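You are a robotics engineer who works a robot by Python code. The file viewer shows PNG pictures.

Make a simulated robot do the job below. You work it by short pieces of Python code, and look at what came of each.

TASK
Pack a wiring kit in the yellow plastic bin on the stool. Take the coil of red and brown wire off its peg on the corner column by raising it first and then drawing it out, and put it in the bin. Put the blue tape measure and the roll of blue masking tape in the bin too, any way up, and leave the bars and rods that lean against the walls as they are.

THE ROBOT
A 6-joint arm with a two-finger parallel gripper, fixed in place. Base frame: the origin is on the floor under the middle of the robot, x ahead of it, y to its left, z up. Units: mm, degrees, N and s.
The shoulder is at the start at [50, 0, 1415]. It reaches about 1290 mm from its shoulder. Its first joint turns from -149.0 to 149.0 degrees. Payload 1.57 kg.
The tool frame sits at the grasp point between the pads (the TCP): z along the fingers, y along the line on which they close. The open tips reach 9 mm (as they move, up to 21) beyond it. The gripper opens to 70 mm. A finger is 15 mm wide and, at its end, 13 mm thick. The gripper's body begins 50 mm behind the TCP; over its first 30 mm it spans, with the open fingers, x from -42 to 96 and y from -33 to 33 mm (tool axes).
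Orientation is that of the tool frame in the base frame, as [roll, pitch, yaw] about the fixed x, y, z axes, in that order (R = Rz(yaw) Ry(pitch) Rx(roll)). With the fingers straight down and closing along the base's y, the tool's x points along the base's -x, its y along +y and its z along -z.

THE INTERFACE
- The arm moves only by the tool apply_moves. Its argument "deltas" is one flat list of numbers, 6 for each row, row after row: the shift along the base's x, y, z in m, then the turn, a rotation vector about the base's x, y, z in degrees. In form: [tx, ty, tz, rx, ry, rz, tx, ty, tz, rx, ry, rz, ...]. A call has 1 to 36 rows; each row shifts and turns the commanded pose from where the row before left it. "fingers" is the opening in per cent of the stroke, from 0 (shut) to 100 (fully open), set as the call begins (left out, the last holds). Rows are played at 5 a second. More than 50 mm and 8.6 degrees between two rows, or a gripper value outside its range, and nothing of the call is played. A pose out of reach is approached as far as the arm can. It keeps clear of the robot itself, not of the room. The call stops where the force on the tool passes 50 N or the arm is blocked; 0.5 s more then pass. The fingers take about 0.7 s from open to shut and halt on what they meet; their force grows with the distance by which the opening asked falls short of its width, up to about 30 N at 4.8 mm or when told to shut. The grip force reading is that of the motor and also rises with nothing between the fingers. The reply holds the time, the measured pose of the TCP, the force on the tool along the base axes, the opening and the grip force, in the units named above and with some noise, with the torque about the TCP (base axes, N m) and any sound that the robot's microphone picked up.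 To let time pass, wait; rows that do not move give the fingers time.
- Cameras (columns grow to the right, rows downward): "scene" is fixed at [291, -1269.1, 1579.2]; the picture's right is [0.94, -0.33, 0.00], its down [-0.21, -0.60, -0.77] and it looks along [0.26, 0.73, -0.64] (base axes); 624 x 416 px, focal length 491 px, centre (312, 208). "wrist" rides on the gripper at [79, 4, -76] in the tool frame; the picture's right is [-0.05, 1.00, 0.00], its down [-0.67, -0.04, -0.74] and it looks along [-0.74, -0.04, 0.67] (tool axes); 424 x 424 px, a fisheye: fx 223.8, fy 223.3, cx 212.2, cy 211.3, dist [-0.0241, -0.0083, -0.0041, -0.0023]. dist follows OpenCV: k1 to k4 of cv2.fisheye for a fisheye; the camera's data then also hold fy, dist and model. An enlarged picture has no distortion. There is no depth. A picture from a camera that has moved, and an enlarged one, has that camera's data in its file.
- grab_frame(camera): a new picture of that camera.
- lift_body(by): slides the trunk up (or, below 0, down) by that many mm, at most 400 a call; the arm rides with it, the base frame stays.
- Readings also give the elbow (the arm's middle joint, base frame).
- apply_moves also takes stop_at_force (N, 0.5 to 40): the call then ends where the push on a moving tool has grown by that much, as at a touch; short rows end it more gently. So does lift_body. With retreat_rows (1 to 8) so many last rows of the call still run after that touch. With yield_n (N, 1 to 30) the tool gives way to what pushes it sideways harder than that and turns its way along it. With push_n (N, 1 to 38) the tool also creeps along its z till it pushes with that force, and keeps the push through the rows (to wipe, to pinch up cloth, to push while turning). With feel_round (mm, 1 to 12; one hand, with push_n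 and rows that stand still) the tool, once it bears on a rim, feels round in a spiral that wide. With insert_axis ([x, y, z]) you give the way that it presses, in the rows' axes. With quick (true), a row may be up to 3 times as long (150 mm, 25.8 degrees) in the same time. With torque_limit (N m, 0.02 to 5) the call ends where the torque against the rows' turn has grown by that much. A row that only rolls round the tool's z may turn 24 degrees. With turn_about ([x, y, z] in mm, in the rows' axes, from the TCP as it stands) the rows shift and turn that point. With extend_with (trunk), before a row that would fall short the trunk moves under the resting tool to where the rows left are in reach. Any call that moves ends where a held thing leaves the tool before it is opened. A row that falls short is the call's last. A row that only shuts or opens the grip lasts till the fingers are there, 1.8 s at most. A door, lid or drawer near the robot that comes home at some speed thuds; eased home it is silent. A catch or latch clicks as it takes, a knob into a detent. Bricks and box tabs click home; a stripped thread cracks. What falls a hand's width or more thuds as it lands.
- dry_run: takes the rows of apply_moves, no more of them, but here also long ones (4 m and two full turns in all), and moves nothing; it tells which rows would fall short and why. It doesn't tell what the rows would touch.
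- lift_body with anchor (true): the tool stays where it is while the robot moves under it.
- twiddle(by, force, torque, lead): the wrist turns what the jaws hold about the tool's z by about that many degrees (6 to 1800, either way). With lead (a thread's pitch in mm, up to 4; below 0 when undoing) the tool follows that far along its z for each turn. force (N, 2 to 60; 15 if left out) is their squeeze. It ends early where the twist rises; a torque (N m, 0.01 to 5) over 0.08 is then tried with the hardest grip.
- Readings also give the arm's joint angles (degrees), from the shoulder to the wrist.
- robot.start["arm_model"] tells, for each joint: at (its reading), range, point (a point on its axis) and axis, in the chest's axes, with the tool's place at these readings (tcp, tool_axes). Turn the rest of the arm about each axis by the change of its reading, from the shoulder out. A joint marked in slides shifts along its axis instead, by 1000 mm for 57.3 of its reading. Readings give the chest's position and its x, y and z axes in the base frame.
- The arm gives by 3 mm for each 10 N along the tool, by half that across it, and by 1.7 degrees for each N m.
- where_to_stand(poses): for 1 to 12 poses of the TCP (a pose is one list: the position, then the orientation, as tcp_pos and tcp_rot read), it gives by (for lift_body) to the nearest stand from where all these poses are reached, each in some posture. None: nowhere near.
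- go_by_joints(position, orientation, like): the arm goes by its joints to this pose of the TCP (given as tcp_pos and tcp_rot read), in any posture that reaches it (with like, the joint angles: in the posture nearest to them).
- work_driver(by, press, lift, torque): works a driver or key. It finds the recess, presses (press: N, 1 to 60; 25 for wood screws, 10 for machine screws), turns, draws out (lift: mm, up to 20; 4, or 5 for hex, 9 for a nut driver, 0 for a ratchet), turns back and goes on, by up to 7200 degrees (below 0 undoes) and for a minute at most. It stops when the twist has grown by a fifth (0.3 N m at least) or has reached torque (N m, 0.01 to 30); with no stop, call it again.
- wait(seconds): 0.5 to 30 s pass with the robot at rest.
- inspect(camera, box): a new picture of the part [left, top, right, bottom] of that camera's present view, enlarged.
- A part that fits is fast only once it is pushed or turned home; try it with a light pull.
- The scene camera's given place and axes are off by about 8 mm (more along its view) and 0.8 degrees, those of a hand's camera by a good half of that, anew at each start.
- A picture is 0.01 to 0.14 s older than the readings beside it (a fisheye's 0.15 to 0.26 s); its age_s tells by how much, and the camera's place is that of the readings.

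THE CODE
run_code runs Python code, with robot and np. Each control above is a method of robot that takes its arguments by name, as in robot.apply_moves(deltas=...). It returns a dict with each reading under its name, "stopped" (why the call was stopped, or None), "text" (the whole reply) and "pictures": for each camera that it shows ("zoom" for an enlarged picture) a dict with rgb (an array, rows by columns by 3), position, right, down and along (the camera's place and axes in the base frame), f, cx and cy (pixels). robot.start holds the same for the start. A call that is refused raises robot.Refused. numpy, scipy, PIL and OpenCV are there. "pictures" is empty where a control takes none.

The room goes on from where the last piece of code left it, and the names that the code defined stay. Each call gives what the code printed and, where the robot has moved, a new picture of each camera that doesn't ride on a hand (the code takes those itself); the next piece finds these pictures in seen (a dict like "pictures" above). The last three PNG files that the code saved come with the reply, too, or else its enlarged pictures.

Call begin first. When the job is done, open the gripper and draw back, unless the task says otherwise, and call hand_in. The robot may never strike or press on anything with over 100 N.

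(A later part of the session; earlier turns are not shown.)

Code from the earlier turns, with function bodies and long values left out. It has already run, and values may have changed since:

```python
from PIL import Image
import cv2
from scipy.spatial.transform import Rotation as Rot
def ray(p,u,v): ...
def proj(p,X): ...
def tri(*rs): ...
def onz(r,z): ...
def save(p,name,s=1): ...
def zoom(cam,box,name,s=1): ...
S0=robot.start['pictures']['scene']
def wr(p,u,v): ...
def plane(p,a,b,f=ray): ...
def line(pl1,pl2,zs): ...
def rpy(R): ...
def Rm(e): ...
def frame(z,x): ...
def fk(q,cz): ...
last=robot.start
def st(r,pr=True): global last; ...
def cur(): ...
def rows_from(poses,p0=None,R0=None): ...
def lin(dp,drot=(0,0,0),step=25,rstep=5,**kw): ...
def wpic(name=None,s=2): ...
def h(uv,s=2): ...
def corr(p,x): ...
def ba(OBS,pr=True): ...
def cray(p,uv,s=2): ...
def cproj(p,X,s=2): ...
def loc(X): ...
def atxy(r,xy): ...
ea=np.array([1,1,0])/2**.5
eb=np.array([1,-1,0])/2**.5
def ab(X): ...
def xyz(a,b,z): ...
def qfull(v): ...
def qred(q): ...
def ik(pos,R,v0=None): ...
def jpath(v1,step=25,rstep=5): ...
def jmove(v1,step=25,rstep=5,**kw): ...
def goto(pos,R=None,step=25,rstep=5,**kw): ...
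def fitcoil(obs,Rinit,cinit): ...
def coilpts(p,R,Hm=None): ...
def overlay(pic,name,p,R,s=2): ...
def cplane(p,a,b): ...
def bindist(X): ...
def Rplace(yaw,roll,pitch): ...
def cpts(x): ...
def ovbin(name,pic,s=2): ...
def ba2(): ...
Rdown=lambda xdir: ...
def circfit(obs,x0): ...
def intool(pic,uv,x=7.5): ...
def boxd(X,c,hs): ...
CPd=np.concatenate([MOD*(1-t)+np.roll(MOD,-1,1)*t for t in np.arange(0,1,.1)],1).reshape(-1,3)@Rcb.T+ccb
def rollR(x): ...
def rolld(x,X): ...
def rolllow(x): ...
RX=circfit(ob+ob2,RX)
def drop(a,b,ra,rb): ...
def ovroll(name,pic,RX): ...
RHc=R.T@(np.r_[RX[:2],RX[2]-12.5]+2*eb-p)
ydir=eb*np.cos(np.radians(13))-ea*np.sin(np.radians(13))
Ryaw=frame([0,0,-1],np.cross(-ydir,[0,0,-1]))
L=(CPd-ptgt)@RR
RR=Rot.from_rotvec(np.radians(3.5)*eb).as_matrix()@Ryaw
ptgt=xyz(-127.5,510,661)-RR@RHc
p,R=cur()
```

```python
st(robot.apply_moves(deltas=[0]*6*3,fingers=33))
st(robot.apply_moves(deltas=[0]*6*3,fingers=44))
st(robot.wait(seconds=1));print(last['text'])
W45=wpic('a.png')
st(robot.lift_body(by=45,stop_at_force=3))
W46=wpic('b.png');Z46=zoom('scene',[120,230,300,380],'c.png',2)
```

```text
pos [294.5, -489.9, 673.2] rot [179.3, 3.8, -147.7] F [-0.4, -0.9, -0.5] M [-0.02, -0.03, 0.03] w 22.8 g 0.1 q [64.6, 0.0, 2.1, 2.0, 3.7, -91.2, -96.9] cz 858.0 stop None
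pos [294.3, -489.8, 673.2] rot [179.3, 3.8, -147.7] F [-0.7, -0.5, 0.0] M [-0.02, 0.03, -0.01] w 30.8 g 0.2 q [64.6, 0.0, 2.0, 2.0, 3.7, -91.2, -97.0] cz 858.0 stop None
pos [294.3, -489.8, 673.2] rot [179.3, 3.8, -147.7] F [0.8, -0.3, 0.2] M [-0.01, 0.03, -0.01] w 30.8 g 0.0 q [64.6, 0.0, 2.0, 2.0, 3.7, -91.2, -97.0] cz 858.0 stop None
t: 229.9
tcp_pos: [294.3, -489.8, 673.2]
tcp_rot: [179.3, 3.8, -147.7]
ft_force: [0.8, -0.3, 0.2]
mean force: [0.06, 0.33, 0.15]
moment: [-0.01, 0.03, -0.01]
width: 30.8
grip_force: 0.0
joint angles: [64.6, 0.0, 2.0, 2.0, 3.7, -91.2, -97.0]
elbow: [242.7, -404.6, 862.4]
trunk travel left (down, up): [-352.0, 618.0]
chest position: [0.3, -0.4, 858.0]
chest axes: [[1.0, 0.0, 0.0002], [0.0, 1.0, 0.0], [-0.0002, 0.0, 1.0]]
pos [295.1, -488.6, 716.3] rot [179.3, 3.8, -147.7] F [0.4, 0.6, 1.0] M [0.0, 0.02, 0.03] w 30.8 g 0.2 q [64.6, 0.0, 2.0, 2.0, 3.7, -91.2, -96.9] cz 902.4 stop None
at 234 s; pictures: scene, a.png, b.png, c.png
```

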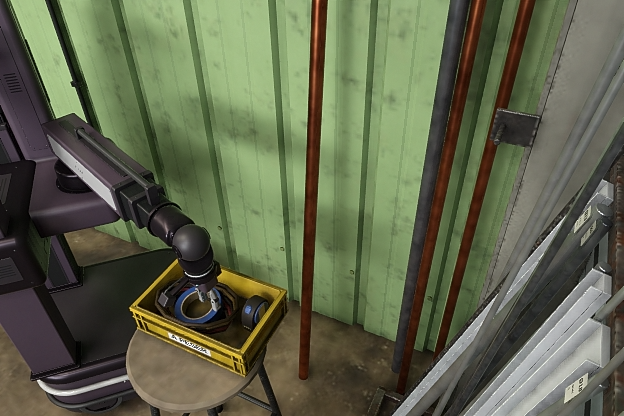

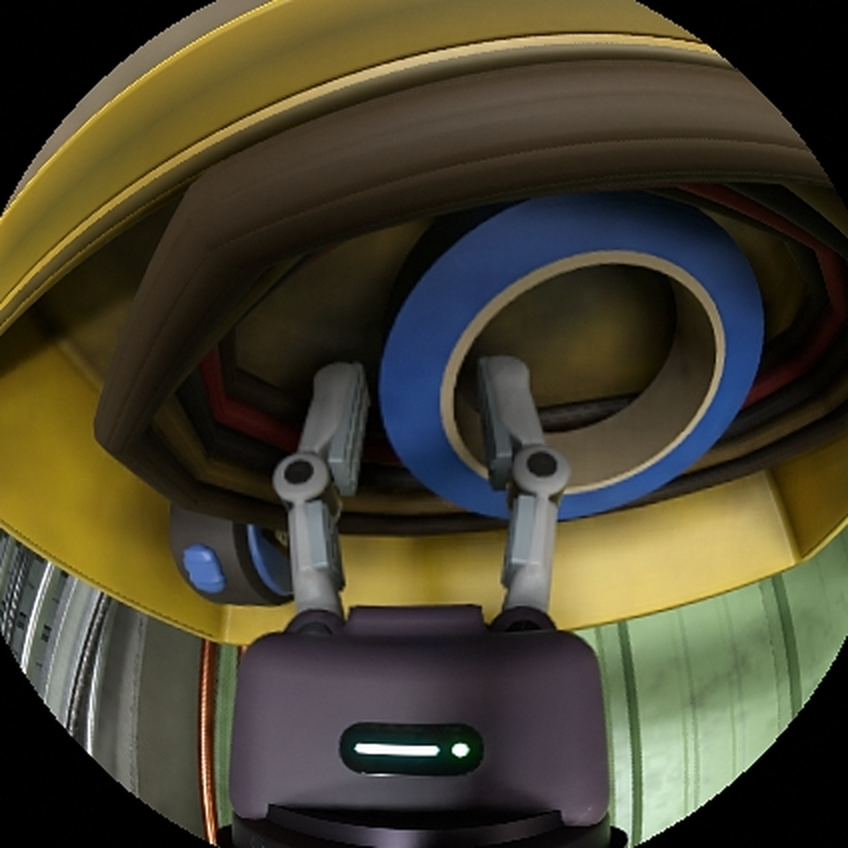

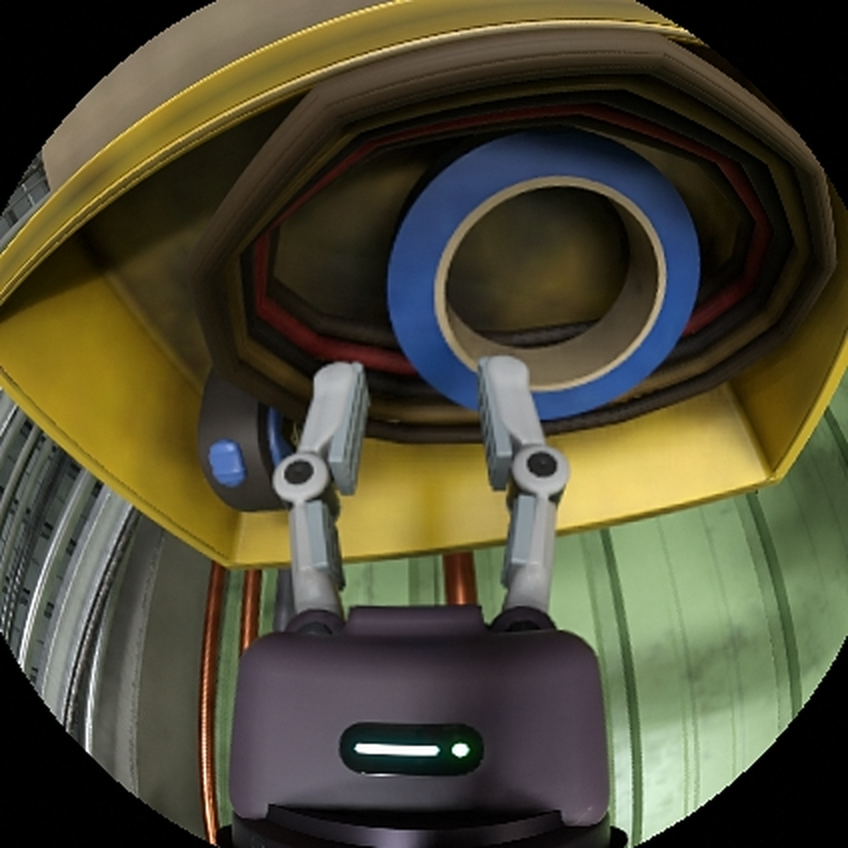

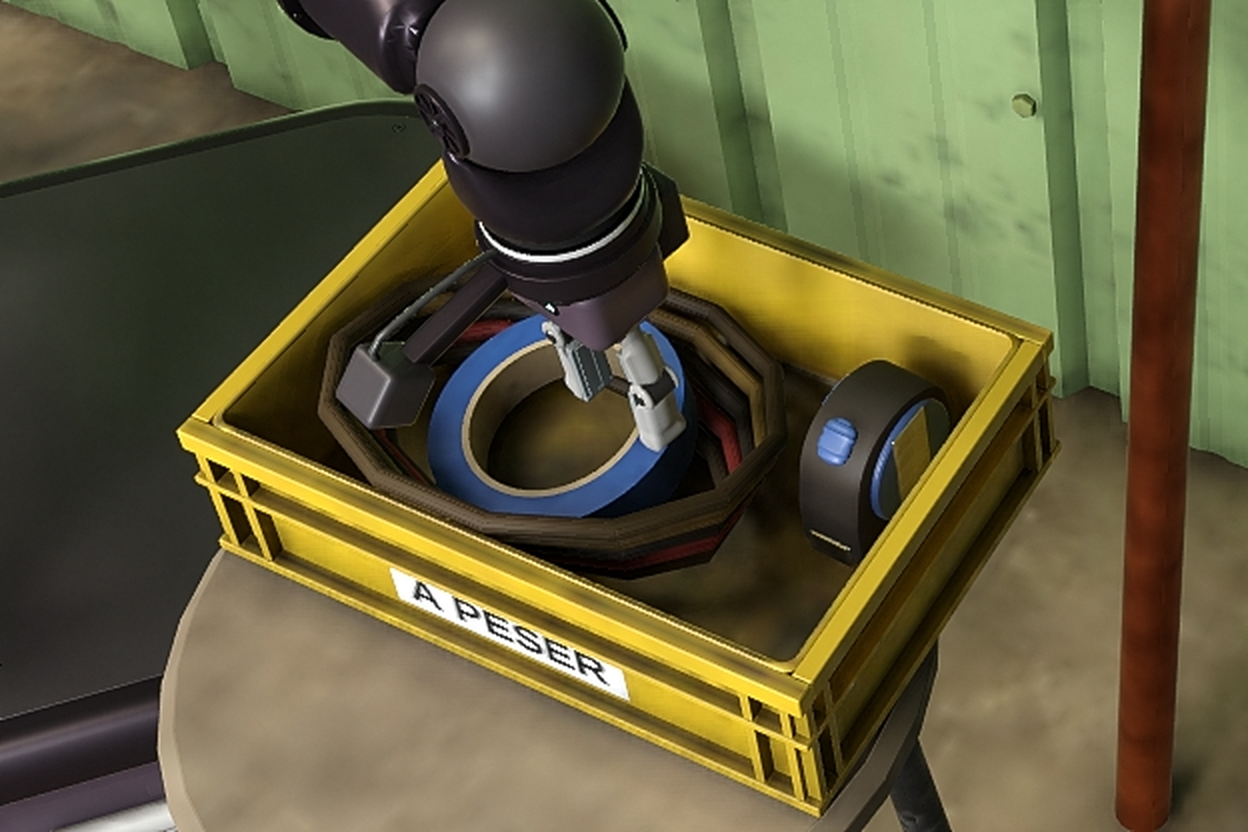

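```python
st(robot.lift_body(by=170))
goto(xyz(-220,560,0),Rdown(-ea),step=20,fingers=100)
W47=wpic('a.png')
st(robot.lift_body(by=330))
st(robot.wait(seconds=3));print(last['text'])
Z47=zoom('scene',[110,236,310,416],'b.png',2)
S1=robot.grab_frame(camera='scene')['pictures']['scene']
d=cv2.GaussianBlur(np.abs(S1['rgb'].astype(float)-S0['rgb'].astype(float)).mean(2),(3,3),0)
Image.fromarray(np.clip(d*5,0,255).astype(np.uint8)).resize((1248,832)).save('c.png')
```

```text
pos [296.0, -489.8, 885.3] rot [179.3, 3.8, -147.7] F [0.1, 1.2, -0.9] M [0.0, -0.01, 0.0] w 30.8 g 0.1 q [64.6, 0.0, 2.1, 2.1, 3.7, -91.2, -96.9] cz 1071.3 stop None
pos [239.3, -550.9, 886.6] rot [-180.0, 0.0, -135.3] F [0.8, 0.2, 0.2] M [0.0, -0.02, -0.02] w 69.9 g 0.1 q [71.0, 0.0, 2.9, 2.9, 0.1, -90.1, -115.7] cz 1072.3 stop None
ab [-220.3  558.8  886.6]
pos [239.6, -550.8, 1218.4] rot [-179.9, 0.1, -134.9] F [-0.6, 0.3, 0.6] M [-0.01, -0.01, -0.03] w 69.9 g 0.1 q [71.0, 0.0, 2.9, 2.9, 0.1, -90.0, -116.1] cz 1402.8 stop None
pos [239.6, -550.7, 1218.2] rot [-179.9, 0.1, -134.9] F [0.2, -0.4, -0.5] M [-0.01, -0.05, 0.0] w 69.9 g 0.0 q [71.0, 0.0, 2.9, 2.9, 0.1, -90.0, -116.1] cz 1402.5 stop None
t: 245.7
tcp_pos: [239.6, -550.7, 1218.2]
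tcp_rot: [-179.9, 0.1, -134.9]
ft_force: [0.2, -0.4, -0.5]
mean force: [-0.03, 0.12, -0.14]
moment: [-0.01, -0.05, 0.0]
width: 69.9
grip_force: 0.0
joint angles: [71.0, 0.0, 2.9, 2.9, 0.1, -90.0, -116.1]
elbow: [207.1, -454.9, 1401.9]
trunk travel left (down, up): [-897.0, 73.0]
chest position: [-1.0, -0.1, 1402.5]
chest axes: [[1.0, 0.0, 0.0002], [0.0, 1.0, 0.0], [-0.0002, 0.0, 1.0]]
at 246 s; pictures: scene, a.png, b.png, c.png
```

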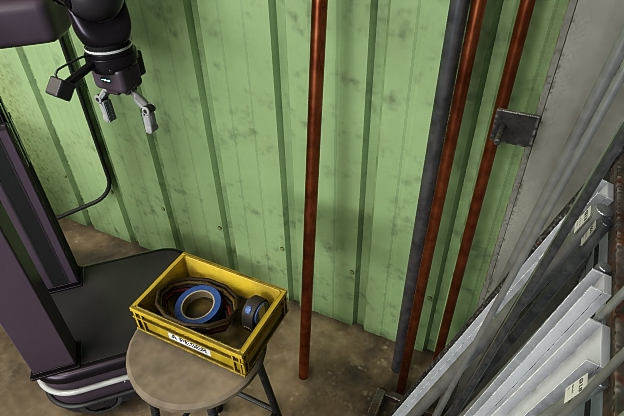

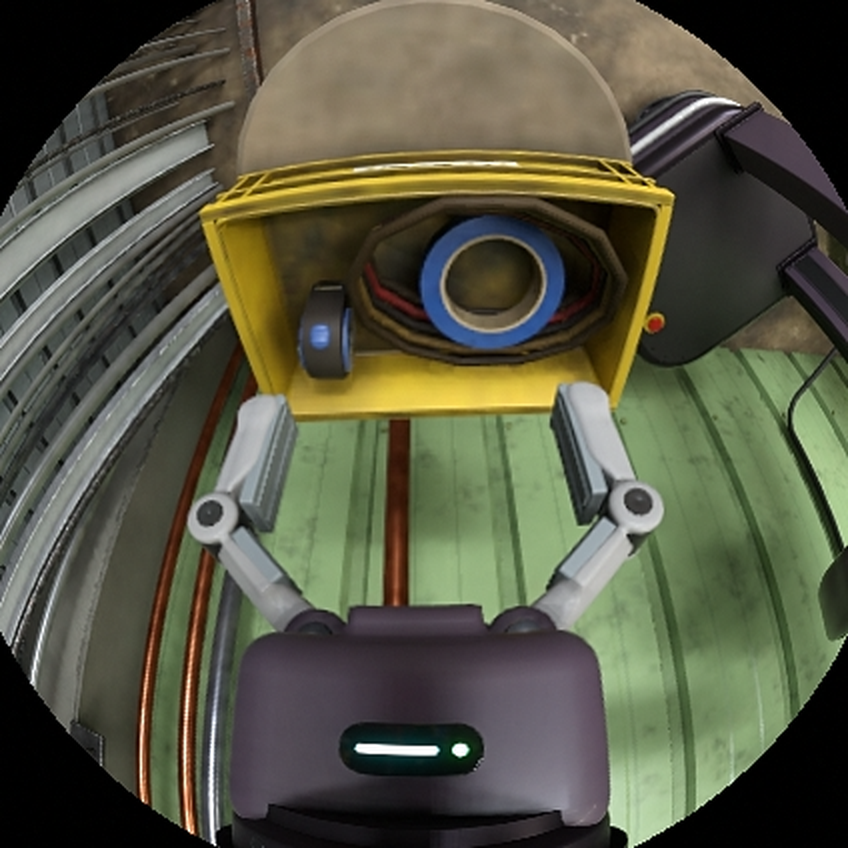

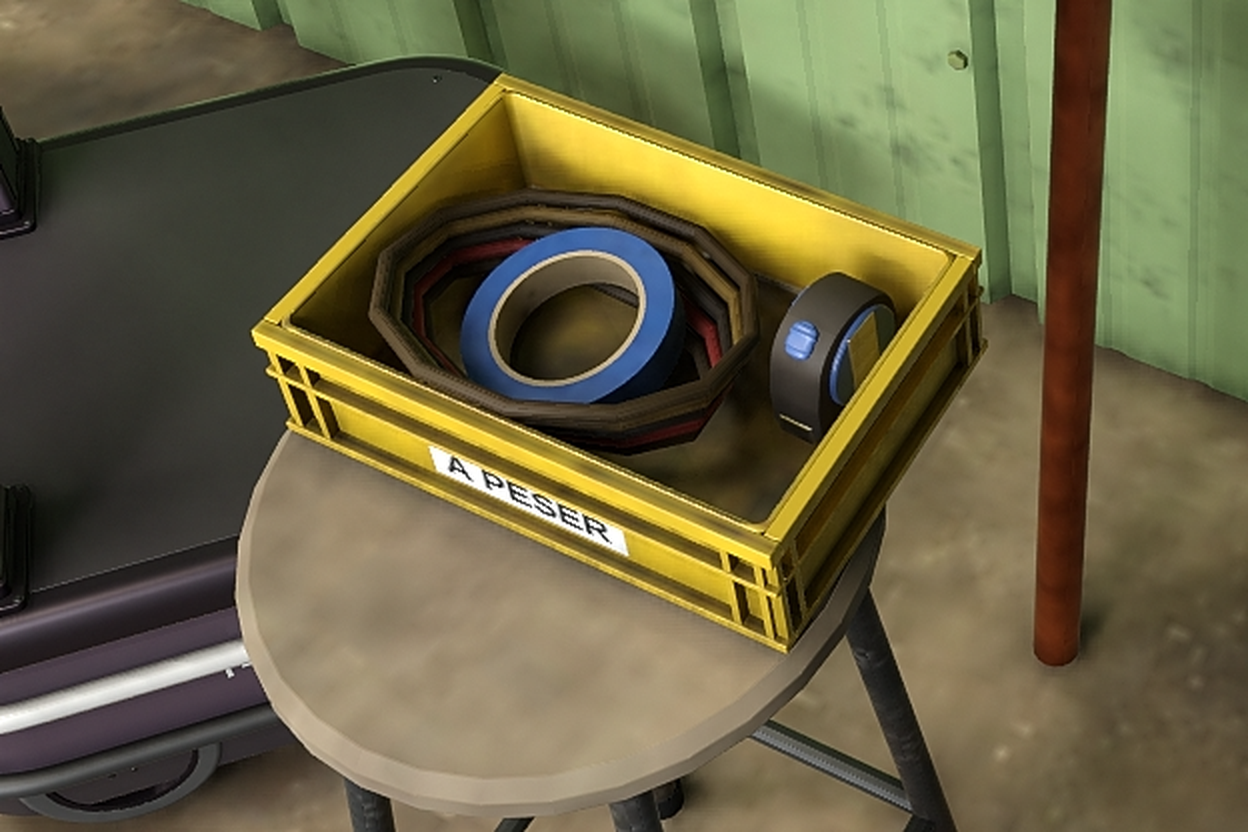

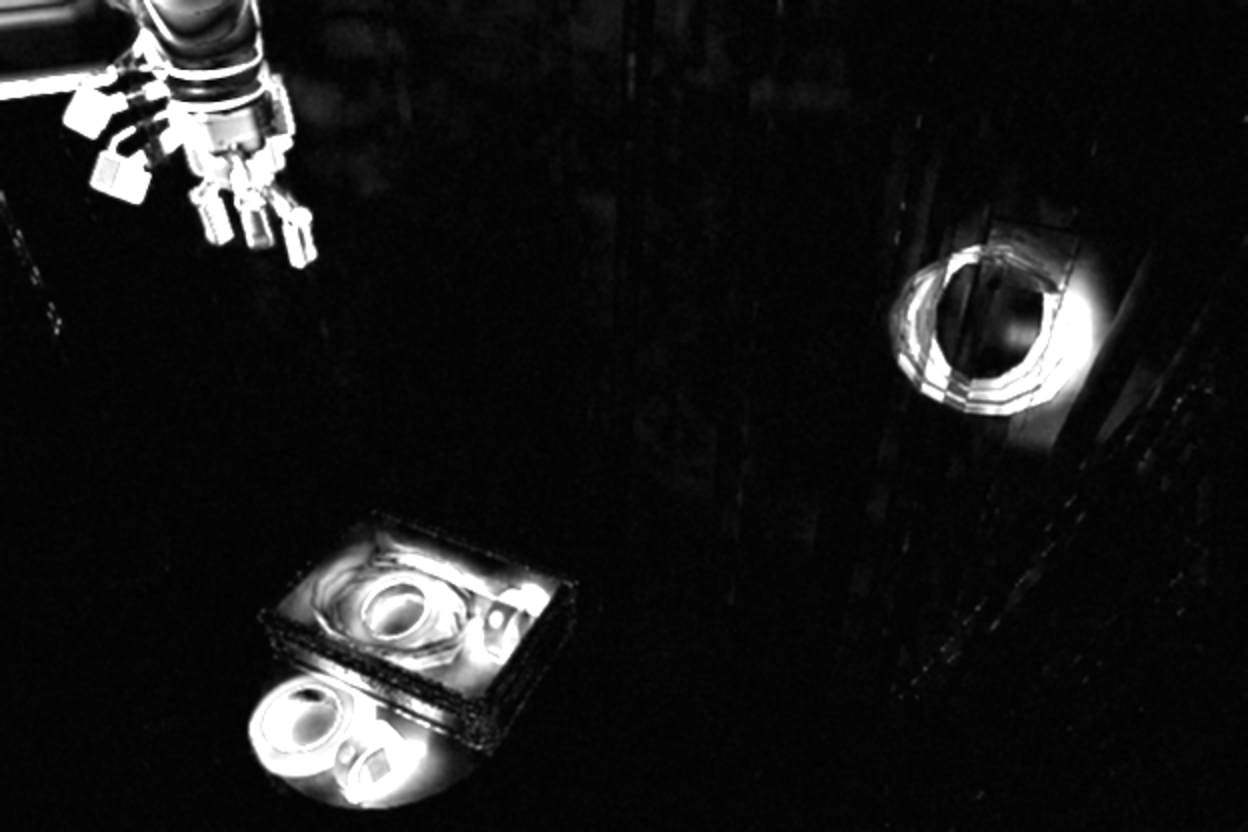

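Request:
hand_in()

```text
Handed in.
```

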